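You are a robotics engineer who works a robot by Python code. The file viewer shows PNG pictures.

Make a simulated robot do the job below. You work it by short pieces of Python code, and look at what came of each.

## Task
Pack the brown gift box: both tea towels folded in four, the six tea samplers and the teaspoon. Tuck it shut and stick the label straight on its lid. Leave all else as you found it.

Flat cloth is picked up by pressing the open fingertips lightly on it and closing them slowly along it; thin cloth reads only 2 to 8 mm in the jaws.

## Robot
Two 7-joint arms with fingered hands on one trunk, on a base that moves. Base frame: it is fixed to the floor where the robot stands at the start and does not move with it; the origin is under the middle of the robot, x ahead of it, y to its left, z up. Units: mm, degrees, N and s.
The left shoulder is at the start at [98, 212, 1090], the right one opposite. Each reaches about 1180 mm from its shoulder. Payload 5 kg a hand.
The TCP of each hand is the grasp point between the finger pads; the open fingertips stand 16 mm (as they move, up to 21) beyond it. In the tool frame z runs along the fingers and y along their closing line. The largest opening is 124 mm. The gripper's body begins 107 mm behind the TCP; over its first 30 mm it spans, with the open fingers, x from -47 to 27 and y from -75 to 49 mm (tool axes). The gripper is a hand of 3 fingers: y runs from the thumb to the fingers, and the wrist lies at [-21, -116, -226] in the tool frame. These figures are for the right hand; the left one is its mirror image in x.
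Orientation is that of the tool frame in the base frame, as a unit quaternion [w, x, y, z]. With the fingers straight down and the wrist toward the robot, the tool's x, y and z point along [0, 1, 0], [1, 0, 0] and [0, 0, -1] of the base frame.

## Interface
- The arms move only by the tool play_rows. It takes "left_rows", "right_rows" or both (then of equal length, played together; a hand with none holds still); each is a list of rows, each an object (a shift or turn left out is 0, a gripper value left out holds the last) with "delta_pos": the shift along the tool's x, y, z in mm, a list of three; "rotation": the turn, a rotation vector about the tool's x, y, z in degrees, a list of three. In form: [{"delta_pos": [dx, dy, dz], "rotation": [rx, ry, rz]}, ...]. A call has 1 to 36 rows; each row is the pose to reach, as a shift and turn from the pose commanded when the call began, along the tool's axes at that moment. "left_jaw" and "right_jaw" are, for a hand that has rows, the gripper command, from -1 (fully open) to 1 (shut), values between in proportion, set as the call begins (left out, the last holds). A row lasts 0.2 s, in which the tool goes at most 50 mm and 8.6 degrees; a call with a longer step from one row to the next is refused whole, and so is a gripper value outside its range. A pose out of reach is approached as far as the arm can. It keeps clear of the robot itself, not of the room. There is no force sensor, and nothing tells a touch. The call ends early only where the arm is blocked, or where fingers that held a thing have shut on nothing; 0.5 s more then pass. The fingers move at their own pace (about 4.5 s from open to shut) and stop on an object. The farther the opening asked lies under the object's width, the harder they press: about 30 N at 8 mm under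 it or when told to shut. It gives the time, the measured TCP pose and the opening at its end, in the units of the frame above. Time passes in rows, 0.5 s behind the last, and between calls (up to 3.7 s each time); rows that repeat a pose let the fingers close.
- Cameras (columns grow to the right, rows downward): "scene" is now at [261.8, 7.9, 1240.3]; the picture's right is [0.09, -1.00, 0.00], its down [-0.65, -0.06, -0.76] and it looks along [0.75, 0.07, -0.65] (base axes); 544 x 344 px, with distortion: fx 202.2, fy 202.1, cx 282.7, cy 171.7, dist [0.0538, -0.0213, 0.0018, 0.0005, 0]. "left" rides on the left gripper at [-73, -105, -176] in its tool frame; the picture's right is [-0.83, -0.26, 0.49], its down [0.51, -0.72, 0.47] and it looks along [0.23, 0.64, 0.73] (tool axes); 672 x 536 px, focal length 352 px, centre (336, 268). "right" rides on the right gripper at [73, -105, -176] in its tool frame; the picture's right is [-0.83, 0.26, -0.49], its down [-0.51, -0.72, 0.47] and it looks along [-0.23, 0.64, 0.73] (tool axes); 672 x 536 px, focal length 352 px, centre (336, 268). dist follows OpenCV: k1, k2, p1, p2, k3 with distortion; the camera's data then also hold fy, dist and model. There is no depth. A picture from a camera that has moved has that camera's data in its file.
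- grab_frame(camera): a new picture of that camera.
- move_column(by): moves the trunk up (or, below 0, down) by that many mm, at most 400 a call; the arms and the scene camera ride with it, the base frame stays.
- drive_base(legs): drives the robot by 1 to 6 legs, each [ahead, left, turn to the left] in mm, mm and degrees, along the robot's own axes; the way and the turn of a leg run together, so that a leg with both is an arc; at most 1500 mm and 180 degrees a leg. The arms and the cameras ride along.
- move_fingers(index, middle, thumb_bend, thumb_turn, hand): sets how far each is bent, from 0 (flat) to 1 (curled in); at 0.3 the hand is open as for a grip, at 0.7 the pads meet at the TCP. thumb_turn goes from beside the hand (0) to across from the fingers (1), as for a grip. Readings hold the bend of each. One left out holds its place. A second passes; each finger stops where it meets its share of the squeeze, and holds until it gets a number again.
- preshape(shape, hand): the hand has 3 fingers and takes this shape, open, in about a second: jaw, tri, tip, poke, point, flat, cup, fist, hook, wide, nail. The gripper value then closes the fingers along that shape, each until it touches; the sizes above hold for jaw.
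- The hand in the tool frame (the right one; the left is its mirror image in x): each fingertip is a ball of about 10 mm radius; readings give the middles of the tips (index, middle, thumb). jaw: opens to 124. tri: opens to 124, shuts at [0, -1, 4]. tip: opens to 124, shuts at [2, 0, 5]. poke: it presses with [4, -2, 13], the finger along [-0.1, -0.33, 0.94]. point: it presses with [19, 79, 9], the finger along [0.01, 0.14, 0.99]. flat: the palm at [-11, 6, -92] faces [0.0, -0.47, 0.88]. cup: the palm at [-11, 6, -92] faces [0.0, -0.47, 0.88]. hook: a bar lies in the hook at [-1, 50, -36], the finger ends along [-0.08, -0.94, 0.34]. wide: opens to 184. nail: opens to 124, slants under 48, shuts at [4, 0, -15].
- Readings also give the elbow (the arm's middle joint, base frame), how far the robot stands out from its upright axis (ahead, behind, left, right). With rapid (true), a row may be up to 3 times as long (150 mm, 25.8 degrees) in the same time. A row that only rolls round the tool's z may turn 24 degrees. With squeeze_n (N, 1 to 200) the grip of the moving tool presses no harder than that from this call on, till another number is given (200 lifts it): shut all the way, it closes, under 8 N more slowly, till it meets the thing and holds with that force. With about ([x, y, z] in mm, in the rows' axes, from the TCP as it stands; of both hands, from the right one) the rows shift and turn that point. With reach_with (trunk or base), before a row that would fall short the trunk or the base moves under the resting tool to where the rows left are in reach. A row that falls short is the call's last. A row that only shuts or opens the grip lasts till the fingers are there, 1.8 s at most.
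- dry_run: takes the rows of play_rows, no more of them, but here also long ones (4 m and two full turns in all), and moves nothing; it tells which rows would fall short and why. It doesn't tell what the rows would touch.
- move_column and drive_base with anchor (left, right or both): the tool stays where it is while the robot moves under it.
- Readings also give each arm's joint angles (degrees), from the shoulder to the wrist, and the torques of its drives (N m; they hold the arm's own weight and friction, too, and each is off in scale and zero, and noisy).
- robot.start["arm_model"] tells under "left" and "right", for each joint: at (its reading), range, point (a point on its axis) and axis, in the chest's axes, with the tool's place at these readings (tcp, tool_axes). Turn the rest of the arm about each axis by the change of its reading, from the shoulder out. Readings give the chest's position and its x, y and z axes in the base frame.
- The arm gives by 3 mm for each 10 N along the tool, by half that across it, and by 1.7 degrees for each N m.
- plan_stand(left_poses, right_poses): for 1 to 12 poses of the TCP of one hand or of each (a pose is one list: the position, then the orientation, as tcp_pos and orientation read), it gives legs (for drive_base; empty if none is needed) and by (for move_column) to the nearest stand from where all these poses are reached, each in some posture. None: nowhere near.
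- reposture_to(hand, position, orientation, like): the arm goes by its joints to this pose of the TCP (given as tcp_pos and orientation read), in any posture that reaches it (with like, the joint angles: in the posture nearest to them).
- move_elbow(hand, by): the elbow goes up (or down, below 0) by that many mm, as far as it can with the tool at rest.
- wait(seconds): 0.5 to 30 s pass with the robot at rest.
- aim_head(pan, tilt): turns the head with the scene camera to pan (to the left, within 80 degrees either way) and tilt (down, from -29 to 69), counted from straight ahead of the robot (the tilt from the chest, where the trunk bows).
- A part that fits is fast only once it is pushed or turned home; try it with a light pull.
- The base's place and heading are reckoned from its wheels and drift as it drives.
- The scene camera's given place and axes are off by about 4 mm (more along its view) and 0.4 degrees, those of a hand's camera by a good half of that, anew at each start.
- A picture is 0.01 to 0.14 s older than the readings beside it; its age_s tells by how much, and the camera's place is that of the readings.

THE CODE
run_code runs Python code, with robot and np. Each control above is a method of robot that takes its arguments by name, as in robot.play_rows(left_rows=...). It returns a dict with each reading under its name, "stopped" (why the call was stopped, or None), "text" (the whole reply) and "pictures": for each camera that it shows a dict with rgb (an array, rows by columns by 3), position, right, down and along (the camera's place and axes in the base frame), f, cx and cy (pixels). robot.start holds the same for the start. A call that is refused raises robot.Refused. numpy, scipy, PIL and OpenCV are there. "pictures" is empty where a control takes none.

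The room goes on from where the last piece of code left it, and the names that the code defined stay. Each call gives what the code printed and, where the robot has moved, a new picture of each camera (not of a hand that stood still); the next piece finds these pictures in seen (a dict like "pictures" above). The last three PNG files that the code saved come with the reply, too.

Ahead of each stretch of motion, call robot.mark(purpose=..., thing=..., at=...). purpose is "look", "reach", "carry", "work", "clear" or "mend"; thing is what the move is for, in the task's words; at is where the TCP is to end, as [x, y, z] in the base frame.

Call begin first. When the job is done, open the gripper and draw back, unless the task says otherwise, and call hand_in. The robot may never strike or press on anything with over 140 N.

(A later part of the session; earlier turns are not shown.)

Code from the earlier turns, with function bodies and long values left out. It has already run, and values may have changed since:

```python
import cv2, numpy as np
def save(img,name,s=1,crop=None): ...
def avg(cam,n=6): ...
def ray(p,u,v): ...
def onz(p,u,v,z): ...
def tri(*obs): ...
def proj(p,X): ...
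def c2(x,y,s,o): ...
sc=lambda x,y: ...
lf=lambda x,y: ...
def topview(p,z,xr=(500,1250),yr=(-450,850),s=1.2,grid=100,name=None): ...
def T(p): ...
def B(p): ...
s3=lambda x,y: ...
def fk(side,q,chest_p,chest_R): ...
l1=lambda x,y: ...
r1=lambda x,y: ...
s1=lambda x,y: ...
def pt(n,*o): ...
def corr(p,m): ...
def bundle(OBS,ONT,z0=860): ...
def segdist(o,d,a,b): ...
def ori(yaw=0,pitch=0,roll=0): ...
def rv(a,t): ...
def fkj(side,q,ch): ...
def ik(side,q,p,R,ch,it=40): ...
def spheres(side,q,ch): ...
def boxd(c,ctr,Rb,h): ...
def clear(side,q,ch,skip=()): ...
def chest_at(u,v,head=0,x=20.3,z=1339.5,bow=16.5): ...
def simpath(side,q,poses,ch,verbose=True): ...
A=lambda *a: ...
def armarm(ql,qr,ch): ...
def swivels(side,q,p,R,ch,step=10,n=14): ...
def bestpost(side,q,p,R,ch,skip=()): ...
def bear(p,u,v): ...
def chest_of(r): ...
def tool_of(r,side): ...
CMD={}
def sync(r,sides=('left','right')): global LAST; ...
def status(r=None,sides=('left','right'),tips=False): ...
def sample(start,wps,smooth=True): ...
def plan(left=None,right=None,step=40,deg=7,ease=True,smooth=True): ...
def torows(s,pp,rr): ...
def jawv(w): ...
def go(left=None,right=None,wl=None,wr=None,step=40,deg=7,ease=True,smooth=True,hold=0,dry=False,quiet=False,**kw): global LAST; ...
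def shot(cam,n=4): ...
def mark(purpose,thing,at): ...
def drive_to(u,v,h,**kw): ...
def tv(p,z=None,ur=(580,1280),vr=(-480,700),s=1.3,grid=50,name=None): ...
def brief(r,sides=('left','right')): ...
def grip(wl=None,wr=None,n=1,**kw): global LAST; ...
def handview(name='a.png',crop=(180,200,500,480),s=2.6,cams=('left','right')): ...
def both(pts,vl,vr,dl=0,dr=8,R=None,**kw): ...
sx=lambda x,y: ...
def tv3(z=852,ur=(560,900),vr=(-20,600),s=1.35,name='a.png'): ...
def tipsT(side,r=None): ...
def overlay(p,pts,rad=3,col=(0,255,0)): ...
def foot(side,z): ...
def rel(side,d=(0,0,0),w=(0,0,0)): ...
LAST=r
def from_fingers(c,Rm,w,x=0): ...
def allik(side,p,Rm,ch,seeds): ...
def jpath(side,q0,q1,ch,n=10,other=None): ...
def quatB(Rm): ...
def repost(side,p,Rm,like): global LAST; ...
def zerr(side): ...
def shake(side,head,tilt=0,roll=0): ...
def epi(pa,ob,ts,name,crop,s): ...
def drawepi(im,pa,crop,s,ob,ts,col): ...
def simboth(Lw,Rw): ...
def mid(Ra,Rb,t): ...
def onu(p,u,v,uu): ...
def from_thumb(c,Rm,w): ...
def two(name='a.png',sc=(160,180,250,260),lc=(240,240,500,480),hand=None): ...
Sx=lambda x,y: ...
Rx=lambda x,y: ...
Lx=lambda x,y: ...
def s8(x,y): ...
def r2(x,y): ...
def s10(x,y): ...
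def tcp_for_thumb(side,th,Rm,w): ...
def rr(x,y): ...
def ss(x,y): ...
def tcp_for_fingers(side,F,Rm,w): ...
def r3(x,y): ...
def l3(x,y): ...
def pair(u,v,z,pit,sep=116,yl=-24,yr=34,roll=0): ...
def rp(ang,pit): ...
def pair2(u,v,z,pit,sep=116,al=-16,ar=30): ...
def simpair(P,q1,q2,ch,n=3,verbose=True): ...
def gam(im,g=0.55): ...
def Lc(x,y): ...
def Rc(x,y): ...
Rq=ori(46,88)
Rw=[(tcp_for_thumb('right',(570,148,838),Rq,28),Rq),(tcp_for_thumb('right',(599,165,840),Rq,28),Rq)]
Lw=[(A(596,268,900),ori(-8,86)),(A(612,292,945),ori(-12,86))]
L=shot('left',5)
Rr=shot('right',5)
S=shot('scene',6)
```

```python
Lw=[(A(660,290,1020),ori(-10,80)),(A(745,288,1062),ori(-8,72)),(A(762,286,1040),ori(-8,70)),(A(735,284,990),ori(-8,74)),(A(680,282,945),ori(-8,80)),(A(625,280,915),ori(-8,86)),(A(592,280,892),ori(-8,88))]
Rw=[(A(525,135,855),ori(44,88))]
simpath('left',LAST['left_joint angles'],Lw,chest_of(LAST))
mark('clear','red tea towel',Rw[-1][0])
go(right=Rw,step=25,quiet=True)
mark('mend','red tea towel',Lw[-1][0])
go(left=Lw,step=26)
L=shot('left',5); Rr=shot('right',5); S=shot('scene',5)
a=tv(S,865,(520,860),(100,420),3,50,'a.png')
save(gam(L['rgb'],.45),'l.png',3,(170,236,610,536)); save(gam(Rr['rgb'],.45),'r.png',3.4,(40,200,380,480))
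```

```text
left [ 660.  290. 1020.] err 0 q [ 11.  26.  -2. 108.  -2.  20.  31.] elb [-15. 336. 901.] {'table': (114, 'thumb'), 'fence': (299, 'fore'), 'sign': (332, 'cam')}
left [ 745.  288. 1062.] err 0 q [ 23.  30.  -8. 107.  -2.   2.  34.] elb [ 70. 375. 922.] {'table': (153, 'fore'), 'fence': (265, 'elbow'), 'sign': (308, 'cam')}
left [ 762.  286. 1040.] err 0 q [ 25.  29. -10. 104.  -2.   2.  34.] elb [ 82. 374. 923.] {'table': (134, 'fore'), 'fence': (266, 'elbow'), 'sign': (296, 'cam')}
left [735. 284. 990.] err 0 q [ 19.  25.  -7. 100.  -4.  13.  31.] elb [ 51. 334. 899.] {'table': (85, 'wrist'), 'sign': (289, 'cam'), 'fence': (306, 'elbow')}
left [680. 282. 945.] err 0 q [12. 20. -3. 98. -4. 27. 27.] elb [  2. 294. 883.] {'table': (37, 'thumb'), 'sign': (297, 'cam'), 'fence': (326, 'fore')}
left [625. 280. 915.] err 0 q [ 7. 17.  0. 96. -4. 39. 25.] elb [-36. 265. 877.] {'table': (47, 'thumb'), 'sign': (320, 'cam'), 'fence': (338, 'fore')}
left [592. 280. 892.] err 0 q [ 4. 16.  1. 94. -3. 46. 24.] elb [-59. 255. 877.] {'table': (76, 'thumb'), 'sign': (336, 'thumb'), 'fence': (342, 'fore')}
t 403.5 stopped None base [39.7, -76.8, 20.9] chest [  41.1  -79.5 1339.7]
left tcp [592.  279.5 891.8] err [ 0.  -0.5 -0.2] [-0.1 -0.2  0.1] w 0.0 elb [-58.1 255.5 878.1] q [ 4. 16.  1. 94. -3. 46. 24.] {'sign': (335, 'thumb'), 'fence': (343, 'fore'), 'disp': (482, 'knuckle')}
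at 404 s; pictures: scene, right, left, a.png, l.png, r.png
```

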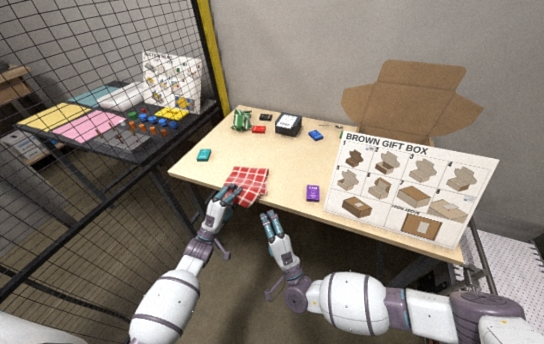

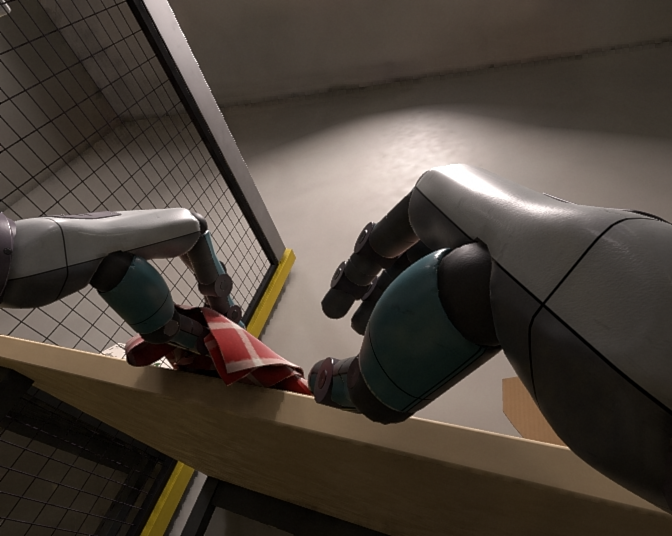

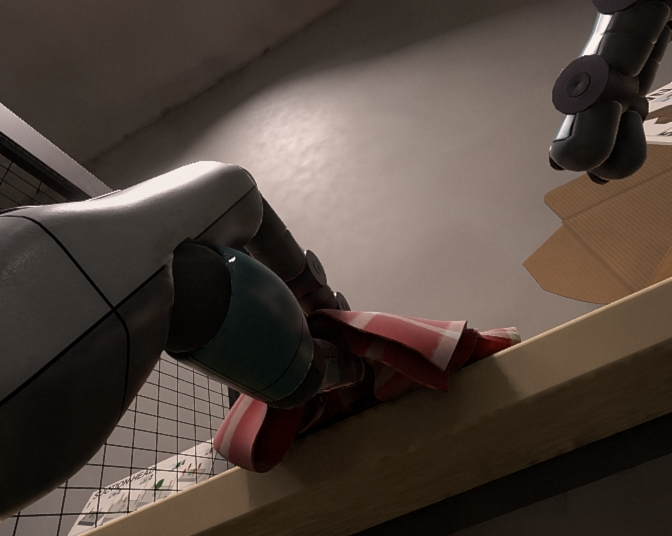

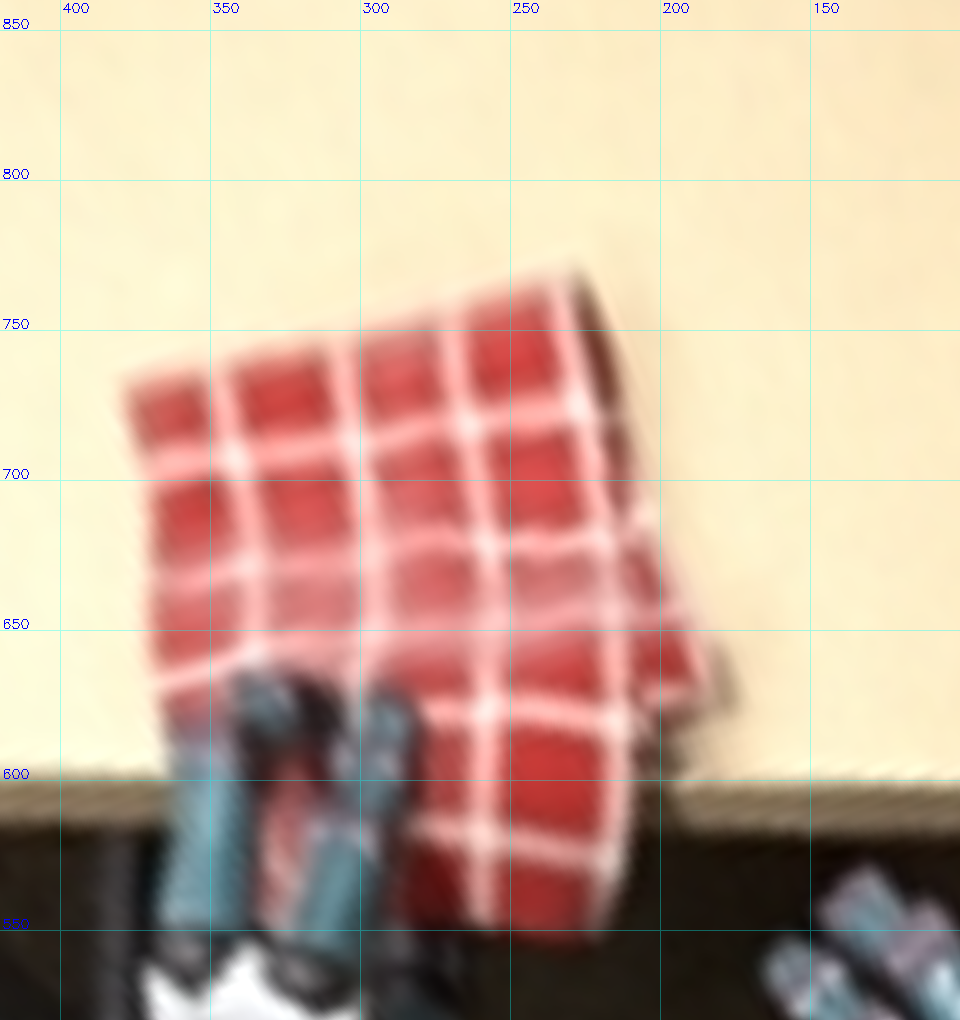

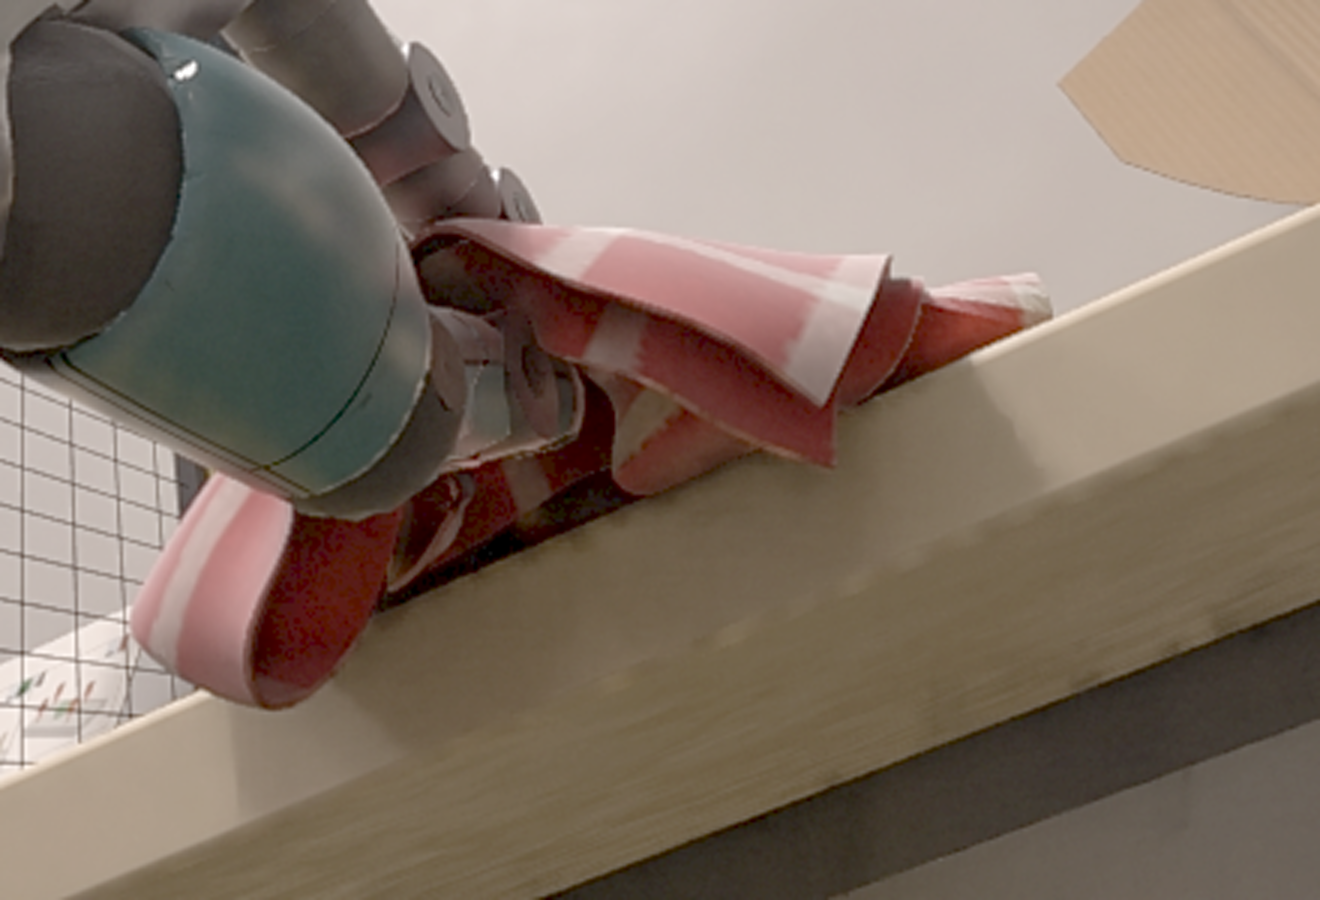

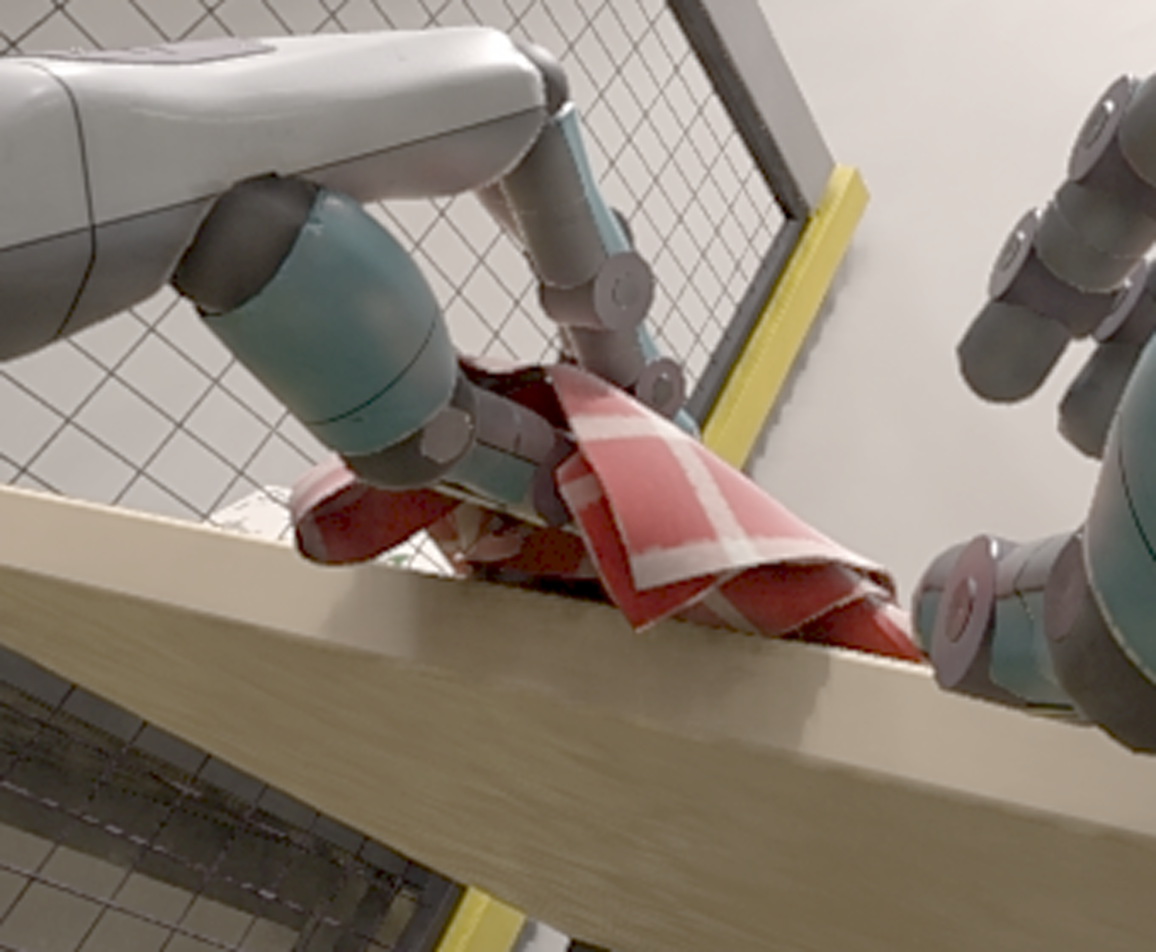

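```python
Lw=[(A(575,282,915),ori(-10,86)),(A(560,284,925),ori(-12,84))]
mark('mend','red tea towel',Lw[-1][0])
go(left=Lw,step=14)
L=shot('left',5); Rr=shot('right',5); S=shot('scene',5)
a=tv(S,865,(520,860),(100,420),3,50,'a.png')
save(gam(L['rgb'],.45),'l.png',3,(170,236,610,536)); save(gam(Rr['rgb'],.45),'r.png',3.4,(20,200,360,480))
```

```text
t 405.7 stopped None base [39.7, -76.8, 20.9] chest [  41.3  -79.5 1339.8]
left tcp [560.2 284.  925.8] err [0.2 0.  0.8] [ 0.  -0.3 -0.2] w 0.0 elb [-100.3  298.9  901.9] q [ -1.  23.   1. 103.  -2.  40.  28.] {'fence': (312, 'fore'), 'sign': (361, 'thumb'), 'disp': (511, 'knuckle')}
at 406 s; pictures: scene, left, a.png, l.png, r.png
```

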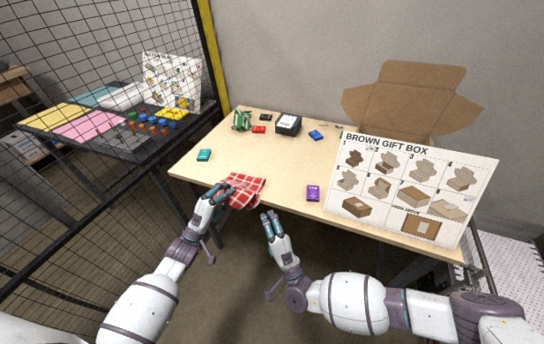

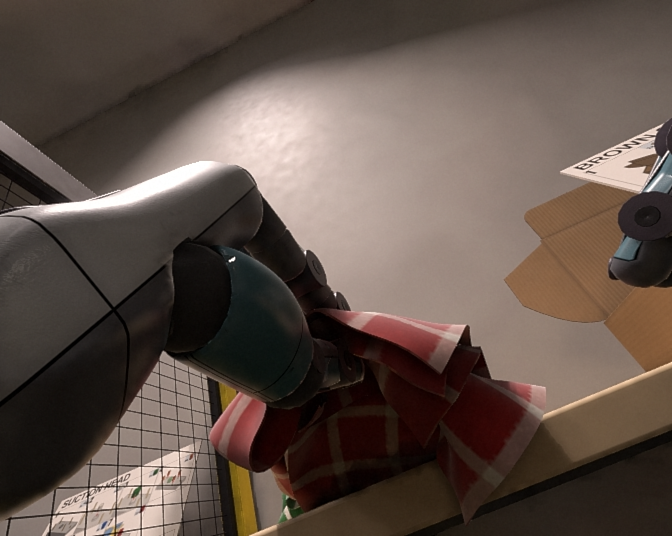

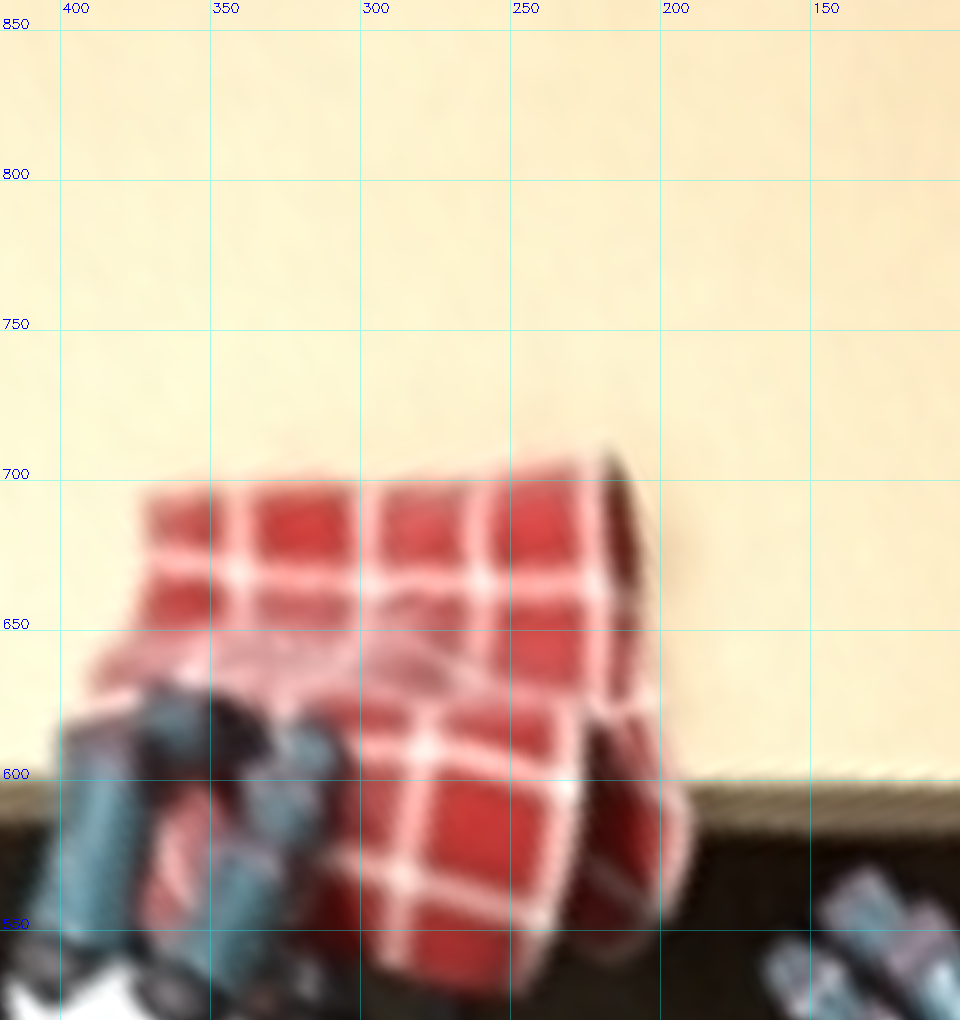

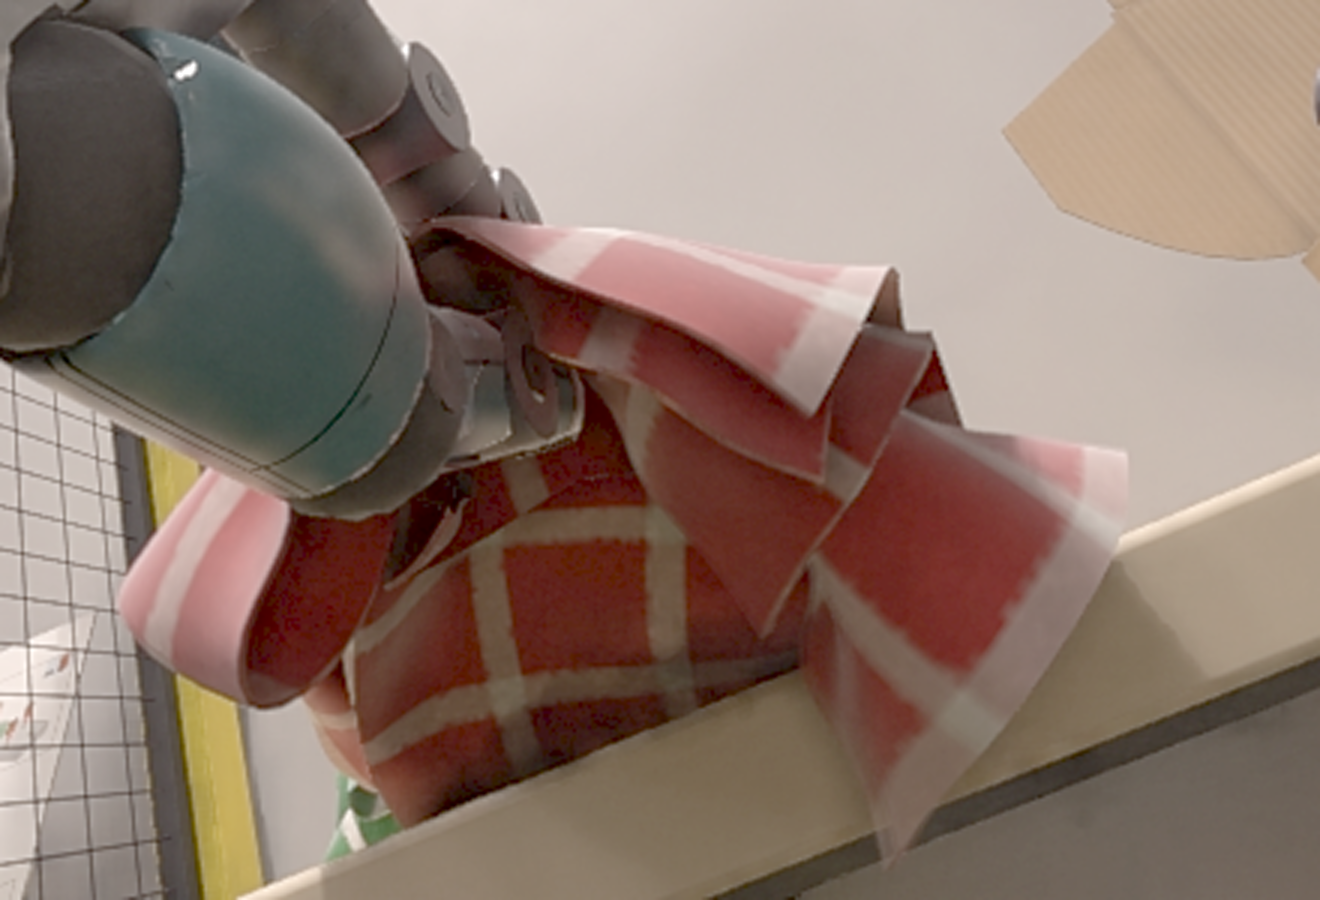

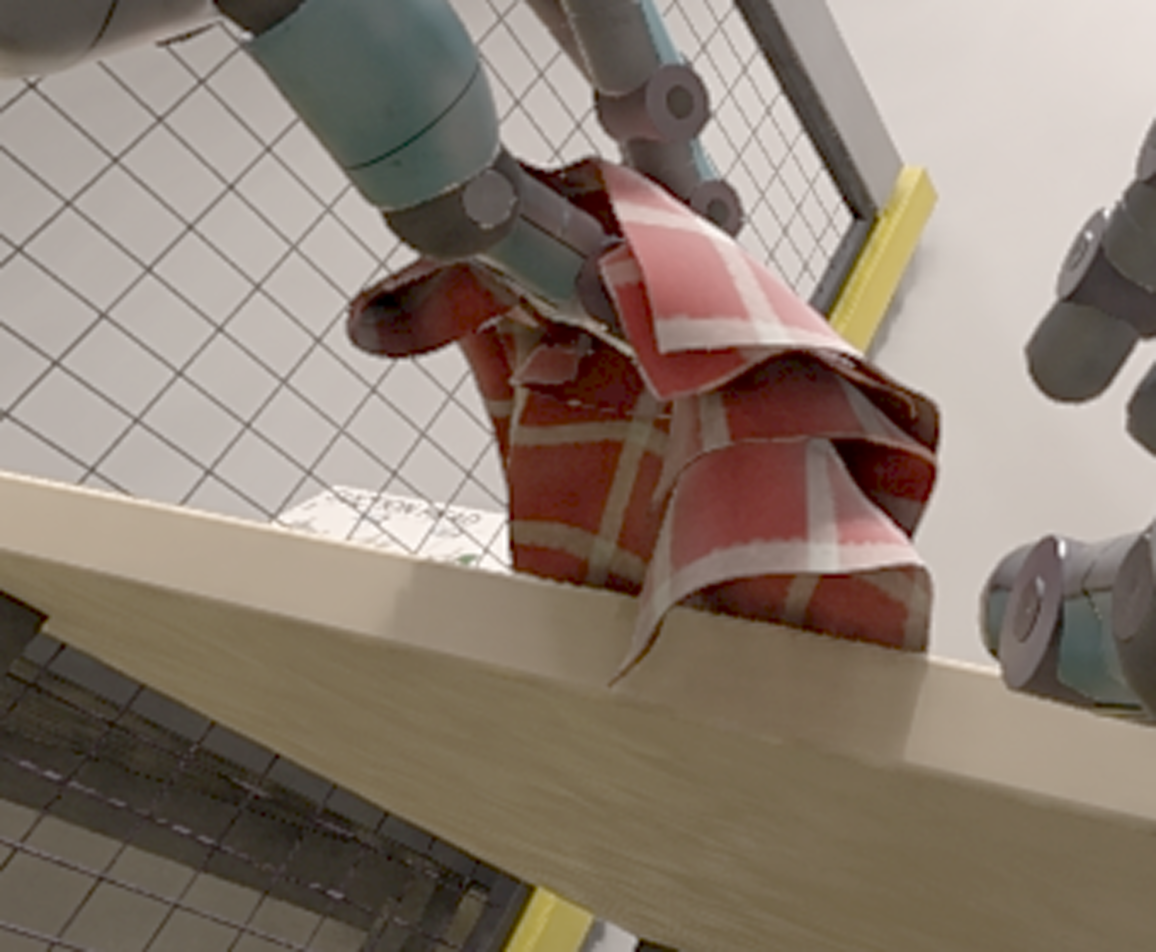

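```python
def Lc(x,y): return (L,170+x/3-.33,236+y/3-.33)
def Rc(x,y): return (Rr,20+x/3.4-.35,200+y/3.4-.35)
pt('L1 corner',Lc(888,865),Rc(612,686))
pt('L1 edge c1',Lc(992,735),Rc(668,590))
pt('L1 edge c2',Lc(1118,528),Rc(828,568))
pt('L1 edge ridge',Lc(1128,455),Rc(930,575))
pt('L1 s1 c1',Lc(835,590),Rc(685,470))
pt('L2 corner',Lc(765,635),Rc(655,505))
pt('L2 edge c1',Lc(860,490),Rc(718,450))
pt('L2 edge ridge',Lc(932,335),Rc(938,465))
pt('L3 corner',Lc(822,478),Rc(662,398))
pt('L4 corner',Lc(812,415),Rc(660,350))
pt('knot tip',Lc(388,585),Rc(513,383))
pt('L1 s3 hem',Lc(533,505),Rc(645,415))
pt('under x',Lc(487,545),Rc(630,450))
pt('under x2',Lc(508,700),Rc(605,555))
print(tipsT('left'))
```

```text
L1 corner [584.8 257.3 821.1] [3.4, 3.4]
L1 edge c1 [557.3 234.7 834.3] [1.5, 1.5]
L1 edge c2 [563.4 202.5 850.4] [3.8, 3.8]
L1 edge ridge [583.5 188.8 861.4] [3.8, 3.8]
L1 s1 c1 [554.8 245.6 860.3] [0.2, 0.2]
L2 corner [568.2 259.5 858. ] [1.4, 1.4]
L2 edge c1 [551.8 236.5 868.5] [3.2, 3.2]
L2 edge ridge [595.2 205.  896.6] [3.8, 3.8]
L3 corner [532.9 242.2 869.1] [2.9, 2.9]
L4 corner [522.4 240.3 875.2] [3.0, 3.0]
knot tip [562.4 319.5 885.6] [3.7, 3.7]
L1 s3 hem [585.1 293.7 894.1] [3.8, 3.8]
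under x [605.  310.2 894. ] [5.1, 5.1]
under x2 [631.4 321.8 869.3] [3.3, 3.3]
[[563.5 273.7 929.4]
 [568.3 297.5 929.5]
 [563.2 282.9 910.6]]
at 406 s; pictures: none, as the robot has not moved
```

```python
Lw=[(A(558,282,900),ori(-10,86)),(A(570,280,882),ori(-8,88)),(A(598,278,876),ori(-8,88))]
mark('mend','red tea towel',Lw[-1][0])
go(left=Lw,step=10)
L=shot('left',5); Rr=shot('right',5); S=shot('scene',5)
a=tv(S,865,(520,860),(100,420),3,50,'a.png')
save(gam(L['rgb'],.45),'l.png',3,(170,236,610,536)); save(gam(Rr['rgb'],.45),'r.png',3.4,(20,230,360,510))
```

```text
t 408.4 stopped None base [39.6, -76.8, 20.9] chest [  40.1  -79.7 1339.7]
left tcp [596.1 278.  878.1] err [-1.9  0.   2.1] [ 0.  -0.2 -0.2] w 0.0 elb [-49.8 256.1 877. ] q [ 5. 16.  0. 92. -3. 48. 23.] {'sign': (333, 'knuckle'), 'fence': (342, 'fore'), 'disp': (478, 'knuckle')}
at 409 s; pictures: scene, left, a.png, l.png, r.png
```

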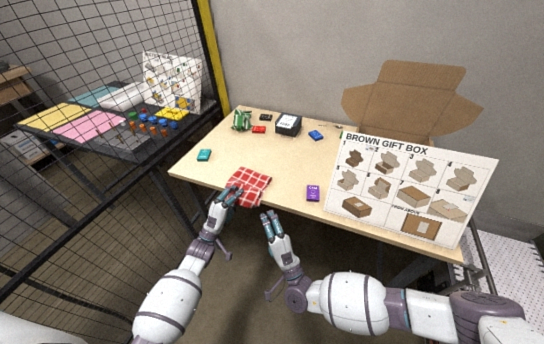

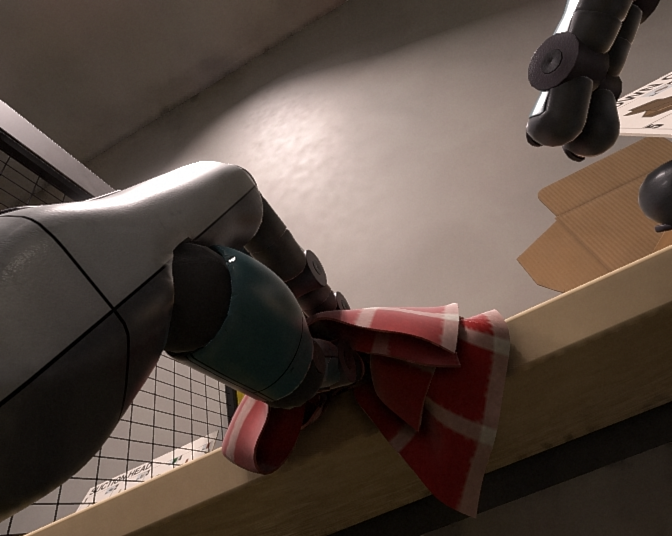

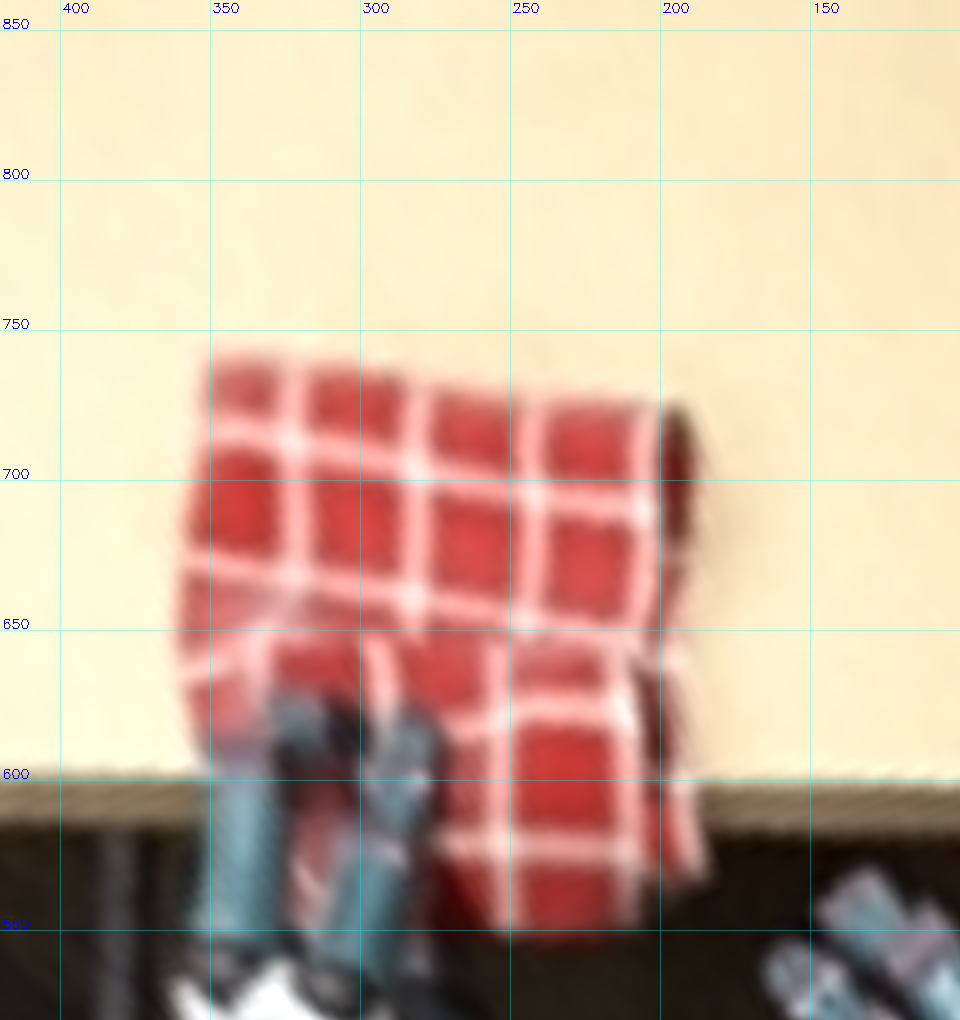

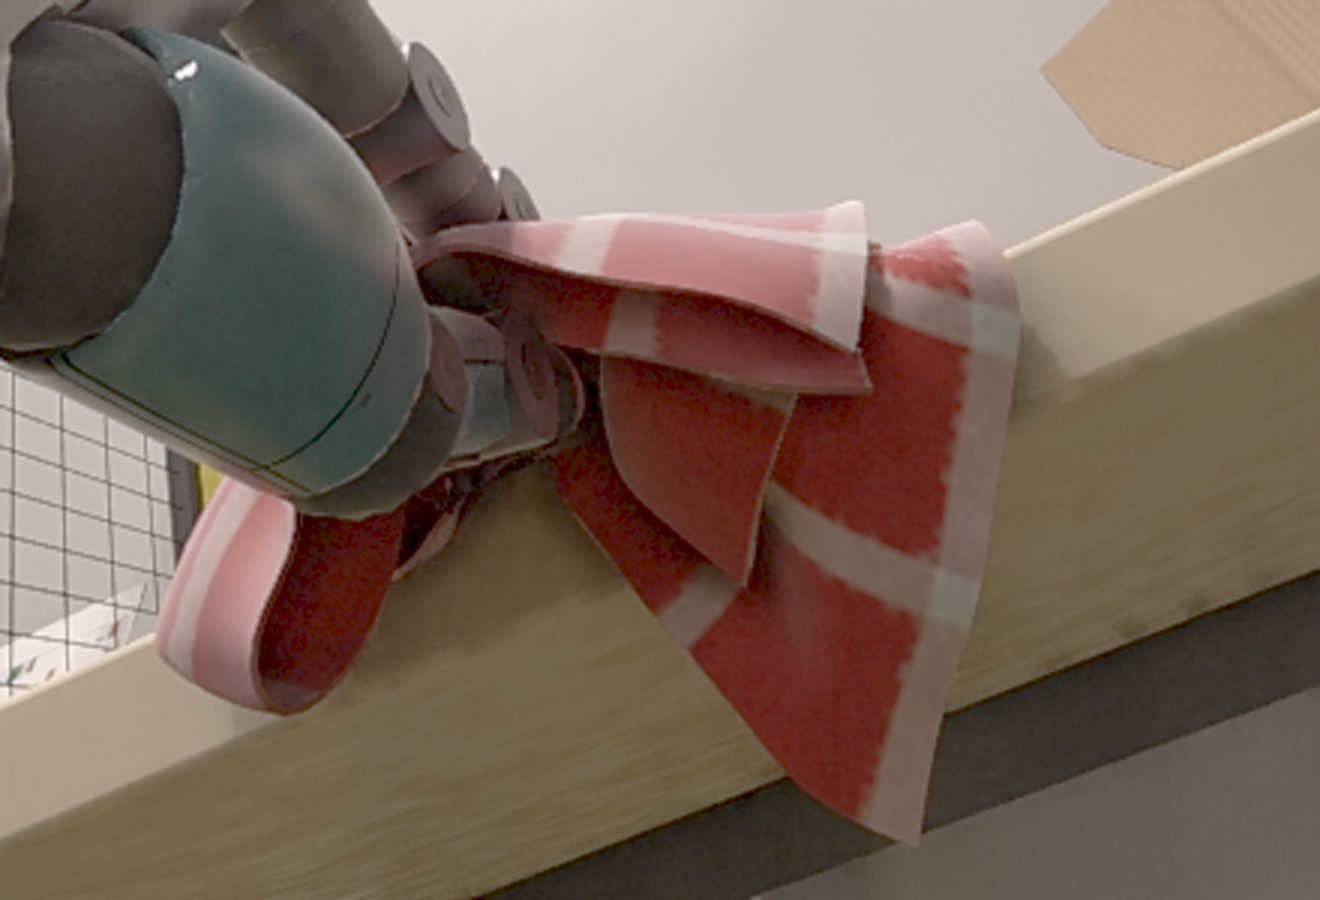

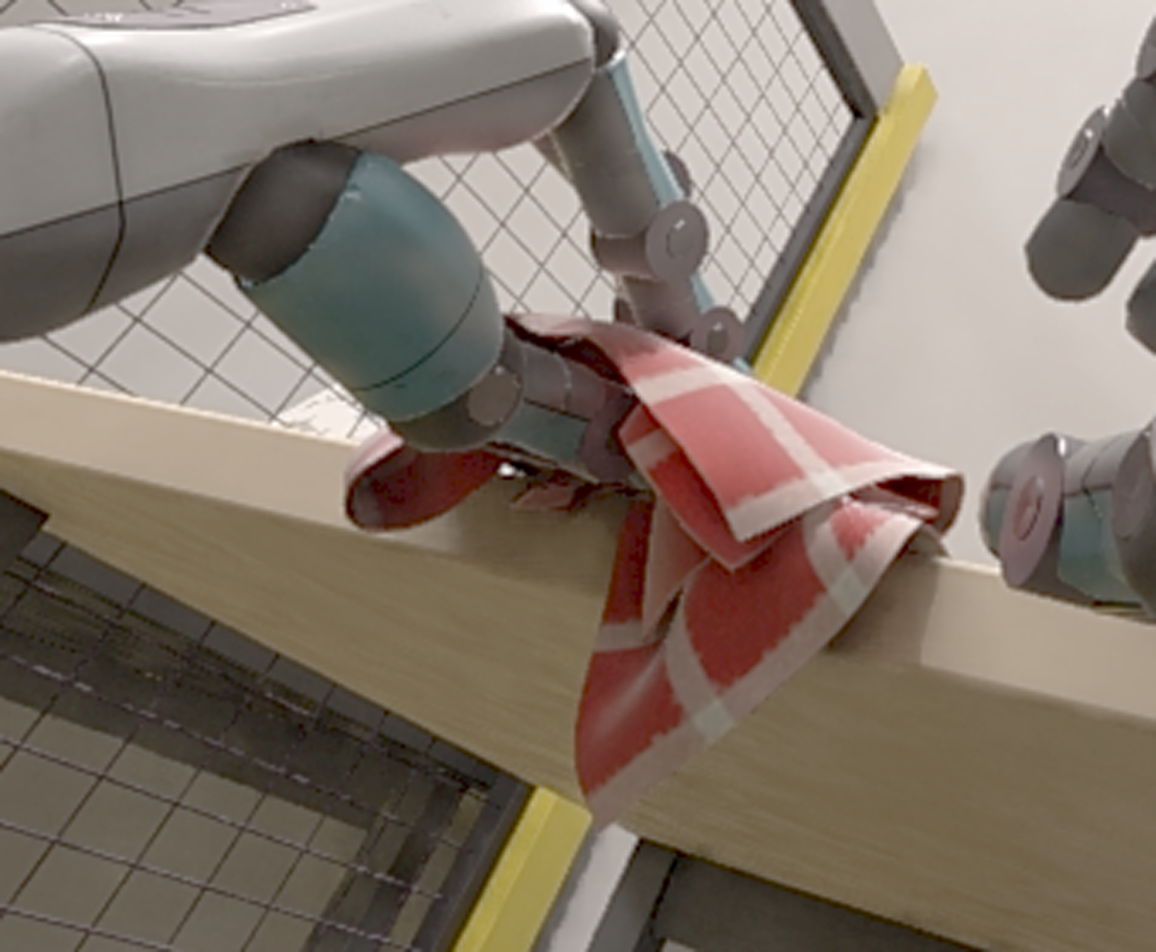

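```python
def Lc(x,y): return (L,170+x/3-.33,236+y/3-.33)
def Rc(x,y): return (Rr,20+x/3.4-.35,230+y/3.4-.35)
pt('L1 corner',Lc(918,845),Rc(598,830))
pt('L1 edge c1',Lc(975,605),Rc(730,728))
pt('L1 edge c2',Lc(1018,335),Rc(862,598))
pt('L1 s1 hem',Lc(672,632),Rc(595,638))
pt('L2 corner',Lc(745,585),Rc(645,640))
pt('L3 corner',Lc(870,392),Rc(735,570))
pt('L4 corner',Lc(857,350),Rc(738,540))
print(tipsT('left'),tipsT('right'))
```

```text
L1 corner [601.4 243.7 776.5] [3.6, 3.6]
L1 edge c1 [597.1 221.  801. ] [2.9, 2.9]
L1 edge c2 [585.5 196.2 830.8] [2.8, 2.8]
L1 s1 hem [595.1 264.9 812. ] [3.6, 3.6]
L2 corner [594.8 251.2 814.2] [3.6, 3.6]
L3 corner [571.9 221.1 827.1] [3.3, 3.3]
L4 corner [566.6 220.2 831.7] [3.2, 3.2]
[[599.9 268.  882. ]
 [603.2 291.8 884. ]
 [600.2 277.  863.2]] [[521.4 145.9 878.3]
 [537.8 128.5 879.6]
 [525.6 136.8 831. ]]
at 409 s; pictures: none, as the robot has not moved
```

```python
def frame(z,y):
    z=np.array(z,float); z/=np.linalg.norm(z); y=np.array(y,float); y-=z*(y@z); y/=np.linalg.norm(y); return np.stack([np.cross(y,z),y,z],1)
ch=chest_of(LAST); qR=np.array(LAST['right_joint angles']); qL=np.array(LAST['left_joint angles'])
print(qR)
for z,y in [((0.33,0.91,0.26),(1,0,0)),((0.33,0.91,0.1),(1,0,0.3)),((0.5,0.85,0.15),(1,0,0.5))]:
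    Rs=frame(z,y); tgt=A(598,236,800)
    q=simpath('right',qR,[(A(540,130,820),mid(CMD['right'][1],Rs,0.5)),(tgt-45*Rs[:,2],Rs),(tgt,Rs),(A(585,200,850),Rs)],ch)
    q=simpath('right',qR,[(tgt,Rs)],ch,False); print(armarm(qL,q,ch)); print()
```

```text
[  54.2   26.2 -103.    91.5 -104.1  -78.4  135.6]
right [540. 130. 820.] err 167 q [ 37.  36. -79.  93. -99. -65. 171.] elb [ 279. -511.  953.] {'table': (25, 'knuckle'), 'sign': (56, 'knuckle'), 'bfront': (296, 'knuckle')}
right [583.2 195.1 788.3] err 0 q [  6. -21.  -7.  79. -49.  30. 128.] elb [  20. -120.  890.] {'table': (34, 'knuckle'), 'sign': (162, 'knuckle'), 'bfront': (344, 'knuckle')}
right [598. 236. 800.] err 0 q [  9. -21. -10.  76. -41.  27. 121.] elb [  44. -112.  890.] {'table': (18, 'knuckle'), 'sign': (184, 'palm'), 'bfront': (355, 'knuckle')}
right [585. 200. 850.] err 0 q [  5. -16. -16.  88. -42.  19. 127.] elb [  15. -156.  879.] {'table': (-8, 'knuckle'), 'sign': (142, 'palm'), 'bfront': (335, 'knuckle')}
(76, 'cam', 'wrist')

right [540. 130. 820.] err 19 q [  60.   24. -113.   88.  -86.  -86.  171.] elb [ 416. -398.  997.] {'table': (57, 'knuckle'), 'sign': (112, 'knuckle'), 'bfront': (353, 'knuckle')}
right [582.7 193.9 795.4] err 333 q [ -5.  14. -25.  95. -95. -13. 171.] elb [ -27. -406.  885.] {'table': (159, 'knuckle'), 'sign': (203, 'knuckle'), 'bfront': (395, 'knuckle')}
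right [598. 236. 800.] err 327 q [ 12.  24. -51.  91. -79. -33. 171.] elb [ 108. -457.  886.] {'table': (152, 'knuckle'), 'sign': (196, 'knuckle'), 'bfront': (380, 'knuckle')}
right [585. 200. 850.] err 258 q [ 11.  24. -48.  98. -80. -31. 171.] elb [ 102. -460.  887.] {'table': (92, 'knuckle'), 'sign': (136, 'knuckle'), 'bfront': (345, 'knuckle')}
(221, 'cam', 'cam')

right [540. 130. 820.] err 0 q [  50.   22. -101.   83.  -97.  -84.  169.] elb [ 364. -392.  952.] {'table': (70, 'knuckle'), 'sign': (130, 'knuckle'), 'bfront': (369, 'knuckle')}
right [575.4 197.7 793.2] err 368 q [ 31.  39. -79.  92. -81. -70. 169.] elb [ 243. -536.  953.] {'table': (78, 'knuckle'), 'sign': (122, 'knuckle'), 'bfront': (326, 'knuckle')}
right [598. 236. 800.] err 347 q [ 21.  27. -58.  86. -95. -55. 171.] elb [ 179. -467.  898.] {'table': (62, 'knuckle'), 'sign': (105, 'knuckle'), 'bfront': (293, 'knuckle')}
right [585. 200. 850.] err 290 q [ 19.  28. -55.  93. -95. -53. 171.] elb [ 164. -478.  900.] {'table': (26, 'knuckle'), 'sign': (69, 'knuckle'), 'bfront': (289, 'knuckle')}
(233, 'cam', 'cam')
at 409 s; pictures: none, as the robot has not moved
```

```python
Rp_=ori(48,12)
Rw=[(A(545,125,915),ori(45,72)),(A(620,175,935),ori(46,42)),(A(680,228,900),Rp_),(A(686,234,875),Rp_)]
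Lw=[(A(592,278,884),CMD['left'][1])]*4
simboth(Lw,Rw)
mark('mend','red tea towel',Rw[-1][0])
go(left=Lw,right=Rw,step=30,deg=7.5)
print(tipsT('right'))
L=shot('left',4); Rr=shot('right',4); S=shot('scene',4)
save(Rr['rgb'],'r.png',1.6)
```

```text
left [592. 278. 884.] err 0 q [ 4. 16.  0. 93. -3. 47. 23.] elb [-57. 256. 878.] {'table': (76, 'thumb'), 'sign': (335, 'thumb'), 'fence': (343, 'fore')}
right [545. 125. 915.] err 0 q [ 59.  35. -99. 110. -84. -62. 122.] elb [ 405. -482. 1027.] {'table': (111, 'thumb'), 'sign': (161, 'palm'), 'bfront': (382, 'knuckle')}
   gap (166, 'cam', 'cam') sep 163
left [592. 278. 884.] err 0 q [ 4. 16.  0. 93. -3. 47. 23.] elb [-57. 256. 878.] {'table': (76, 'thumb'), 'sign': (335, 'thumb'), 'fence': (343, 'fore')}
right [620. 175. 935.] err 0 q [ 76.  32. -97. 114. -27. -50.  93.] elb [ 490. -444. 1115.] {'table': (102, 'thumb'), 'sign': (145, 'fore'), 'bfront': (315, 'fore')}
   gap (138, 'knuckle', 'knuckle') sep 118
left [592. 278. 884.] err 0 q [ 4. 16.  0. 93. -3. 47. 23.] elb [-57. 256. 878.] {'table': (76, 'thumb'), 'sign': (335, 'thumb'), 'fence': (343, 'fore')}
right [680. 228. 900.] err 0 q [  98.   17. -108.   96.   29.  -43.   73.] elb [ 565. -320. 1251.] {'table': (100, 'thumb'), 'sign': (106, 'fore'), 'bfront': (262, 'fore')}
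   gap (124, 'knuckle', 'thumb') sep 102
left [592. 278. 884.] err 0 q [ 4. 16.  0. 93. -3. 47. 23.] elb [-57. 256. 878.] {'table': (76, 'thumb'), 'sign': (335, 'thumb'), 'fence': (343, 'fore')}
right [686. 234. 875.] err 0 q [  96.   16. -109.   93.   27.  -41.   73.] elb [ 562. -310. 1234.] {'table': (75, 'thumb'), 'sign': (92, 'fore'), 'bfront': (249, 'fore')}
   gap (109, 'knuckle', 'cam') sep 104
t 411.8 stopped None base [39.7, -76.8, 20.9] chest [  41.   -79.8 1339.9]
left tcp [592.  278.  884.8] err [-0.  -0.   0.8] [ 0.1 -0.  -0.1] w 0.0 elb [-57.1 256.6 877.9] q [ 4. 16.  0. 93. -3. 47. 23.] {'sign': (334, 'thumb'), 'fence': (342, 'fore'), 'disp': (481, 'knuckle')}
right tcp [684.9 234.1 876.1] err [-1.1  0.1  1.1] [ 0.   0.  -0.1] w 27.8 elb [ 563.7 -309.7 1238.1] q [  96.   16. -109.   94.   27.  -41.   74.] {'sign': (93, 'fore'), 'bfront': (250, 'fore'), 'bleft': (250, 'fore')}
[[693.4 257.4 875.7]
 [711.9 242.2 876.3]
 [669.1 216.4 867.3]]
at 412 s; pictures: scene, right, left, r.png
```

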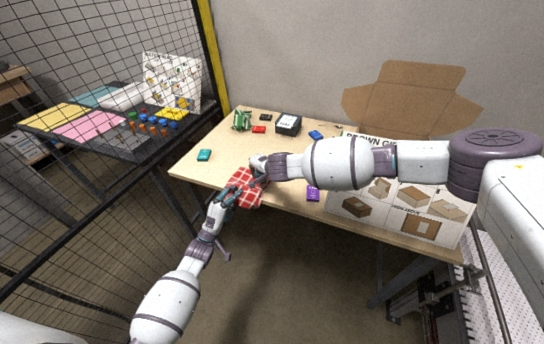

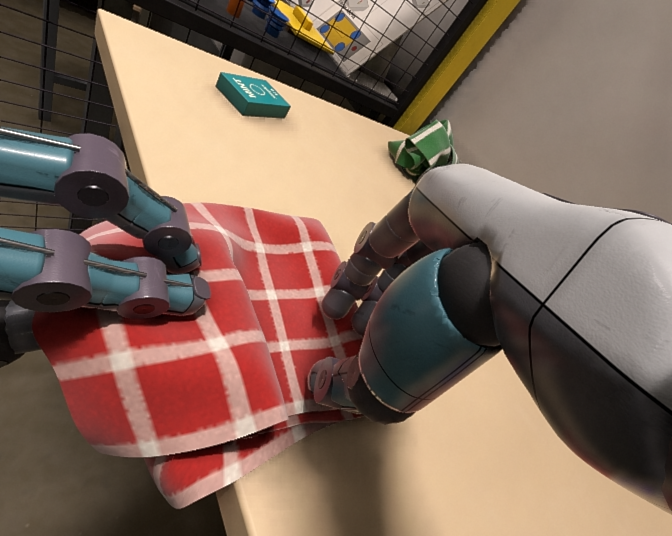

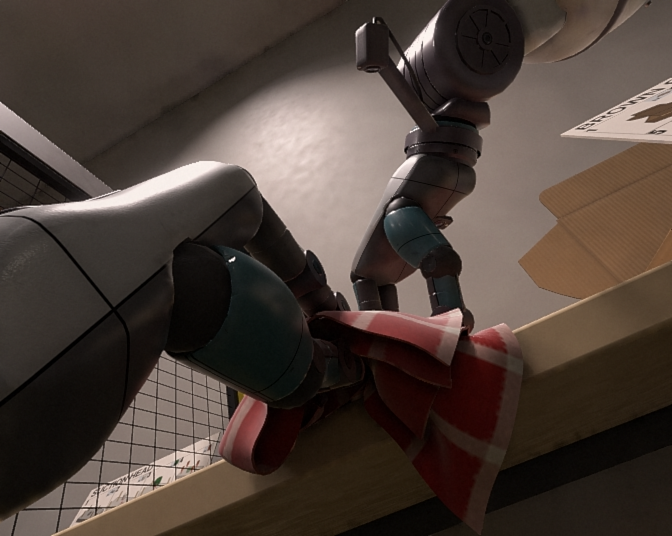

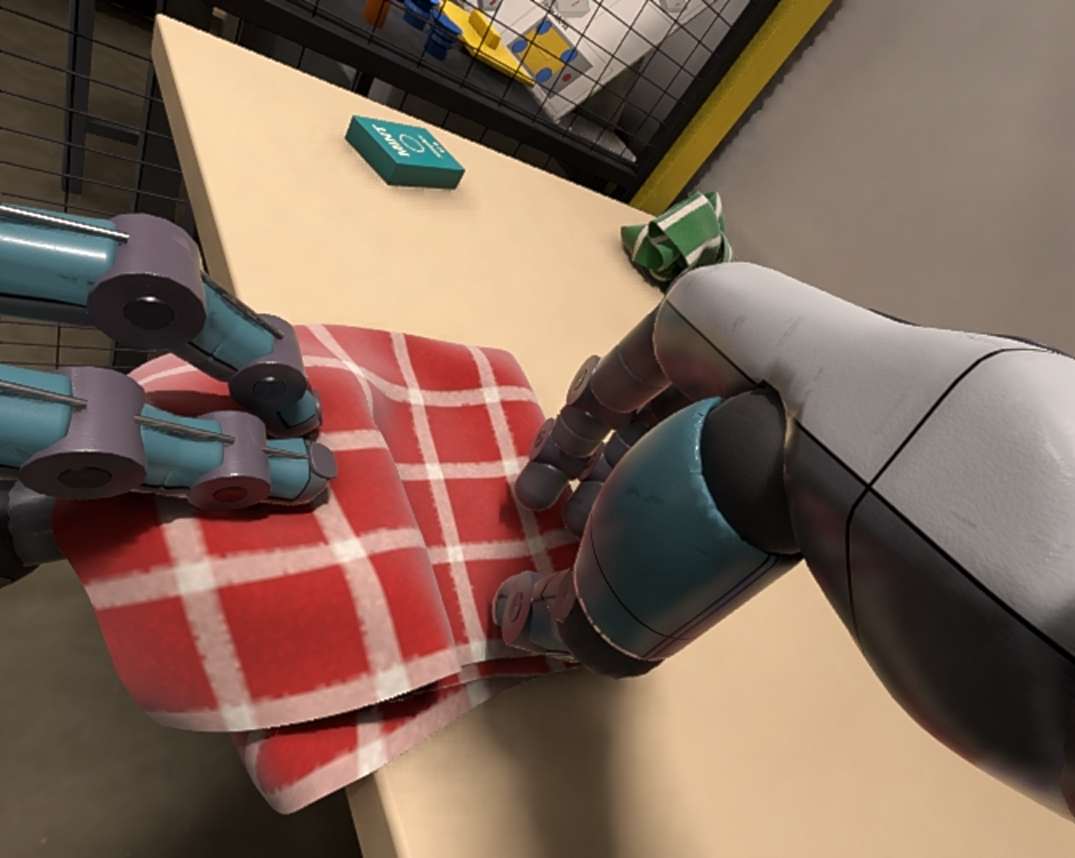

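```python
Rp_=ori(48,5)
mark('mend','red tea towel',(712,234,871))
go(right=[(A(687,234,871),Rp_)],step=6,quiet=False)
go(right=[(A(712,234,871),Rp_)],step=8)
print(tipsT('right'))
L=shot('left',4); Rr=shot('right',4)
save(gam(L['rgb'],.45),'l.png',3,(170,236,610,536))
```

```text
t 413.0 stopped None base [39.7, -76.8, 20.9] chest [  40.8  -79.7 1340. ]
right tcp [685.8 233.4 871.7] err [-1.2 -0.6  0.7] [-0.2 -0.1 -0. ] w 27.7 elb [ 569.  -282.1 1266.9] q [ 100.   13. -112.   90.   41.  -41.   68.] {'sign': (95, 'fore'), 'bfront': (254, 'fore'), 'bleft': (254, 'fore')}
t 414.5 stopped None base [39.7, -76.8, 20.9] chest [  40.5  -79.6 1340.4]
right tcp [711.2 233.7 871.3] err [-0.8 -0.3  0.3] [-0.3 -0.  -0. ] w 28.2 elb [ 569.3 -276.  1272.8] q [ 101.   12. -113.   86.   44.  -38.   65.] {'sign': (82, 'fore'), 'bfront': (243, 'fore'), 'bleft': (243, 'fore')}
[[719.4 256.8 868. ]
 [738.  241.7 868.6]
 [694.6 215.5 867. ]]
at 415 s; pictures: scene, right, l.png
```

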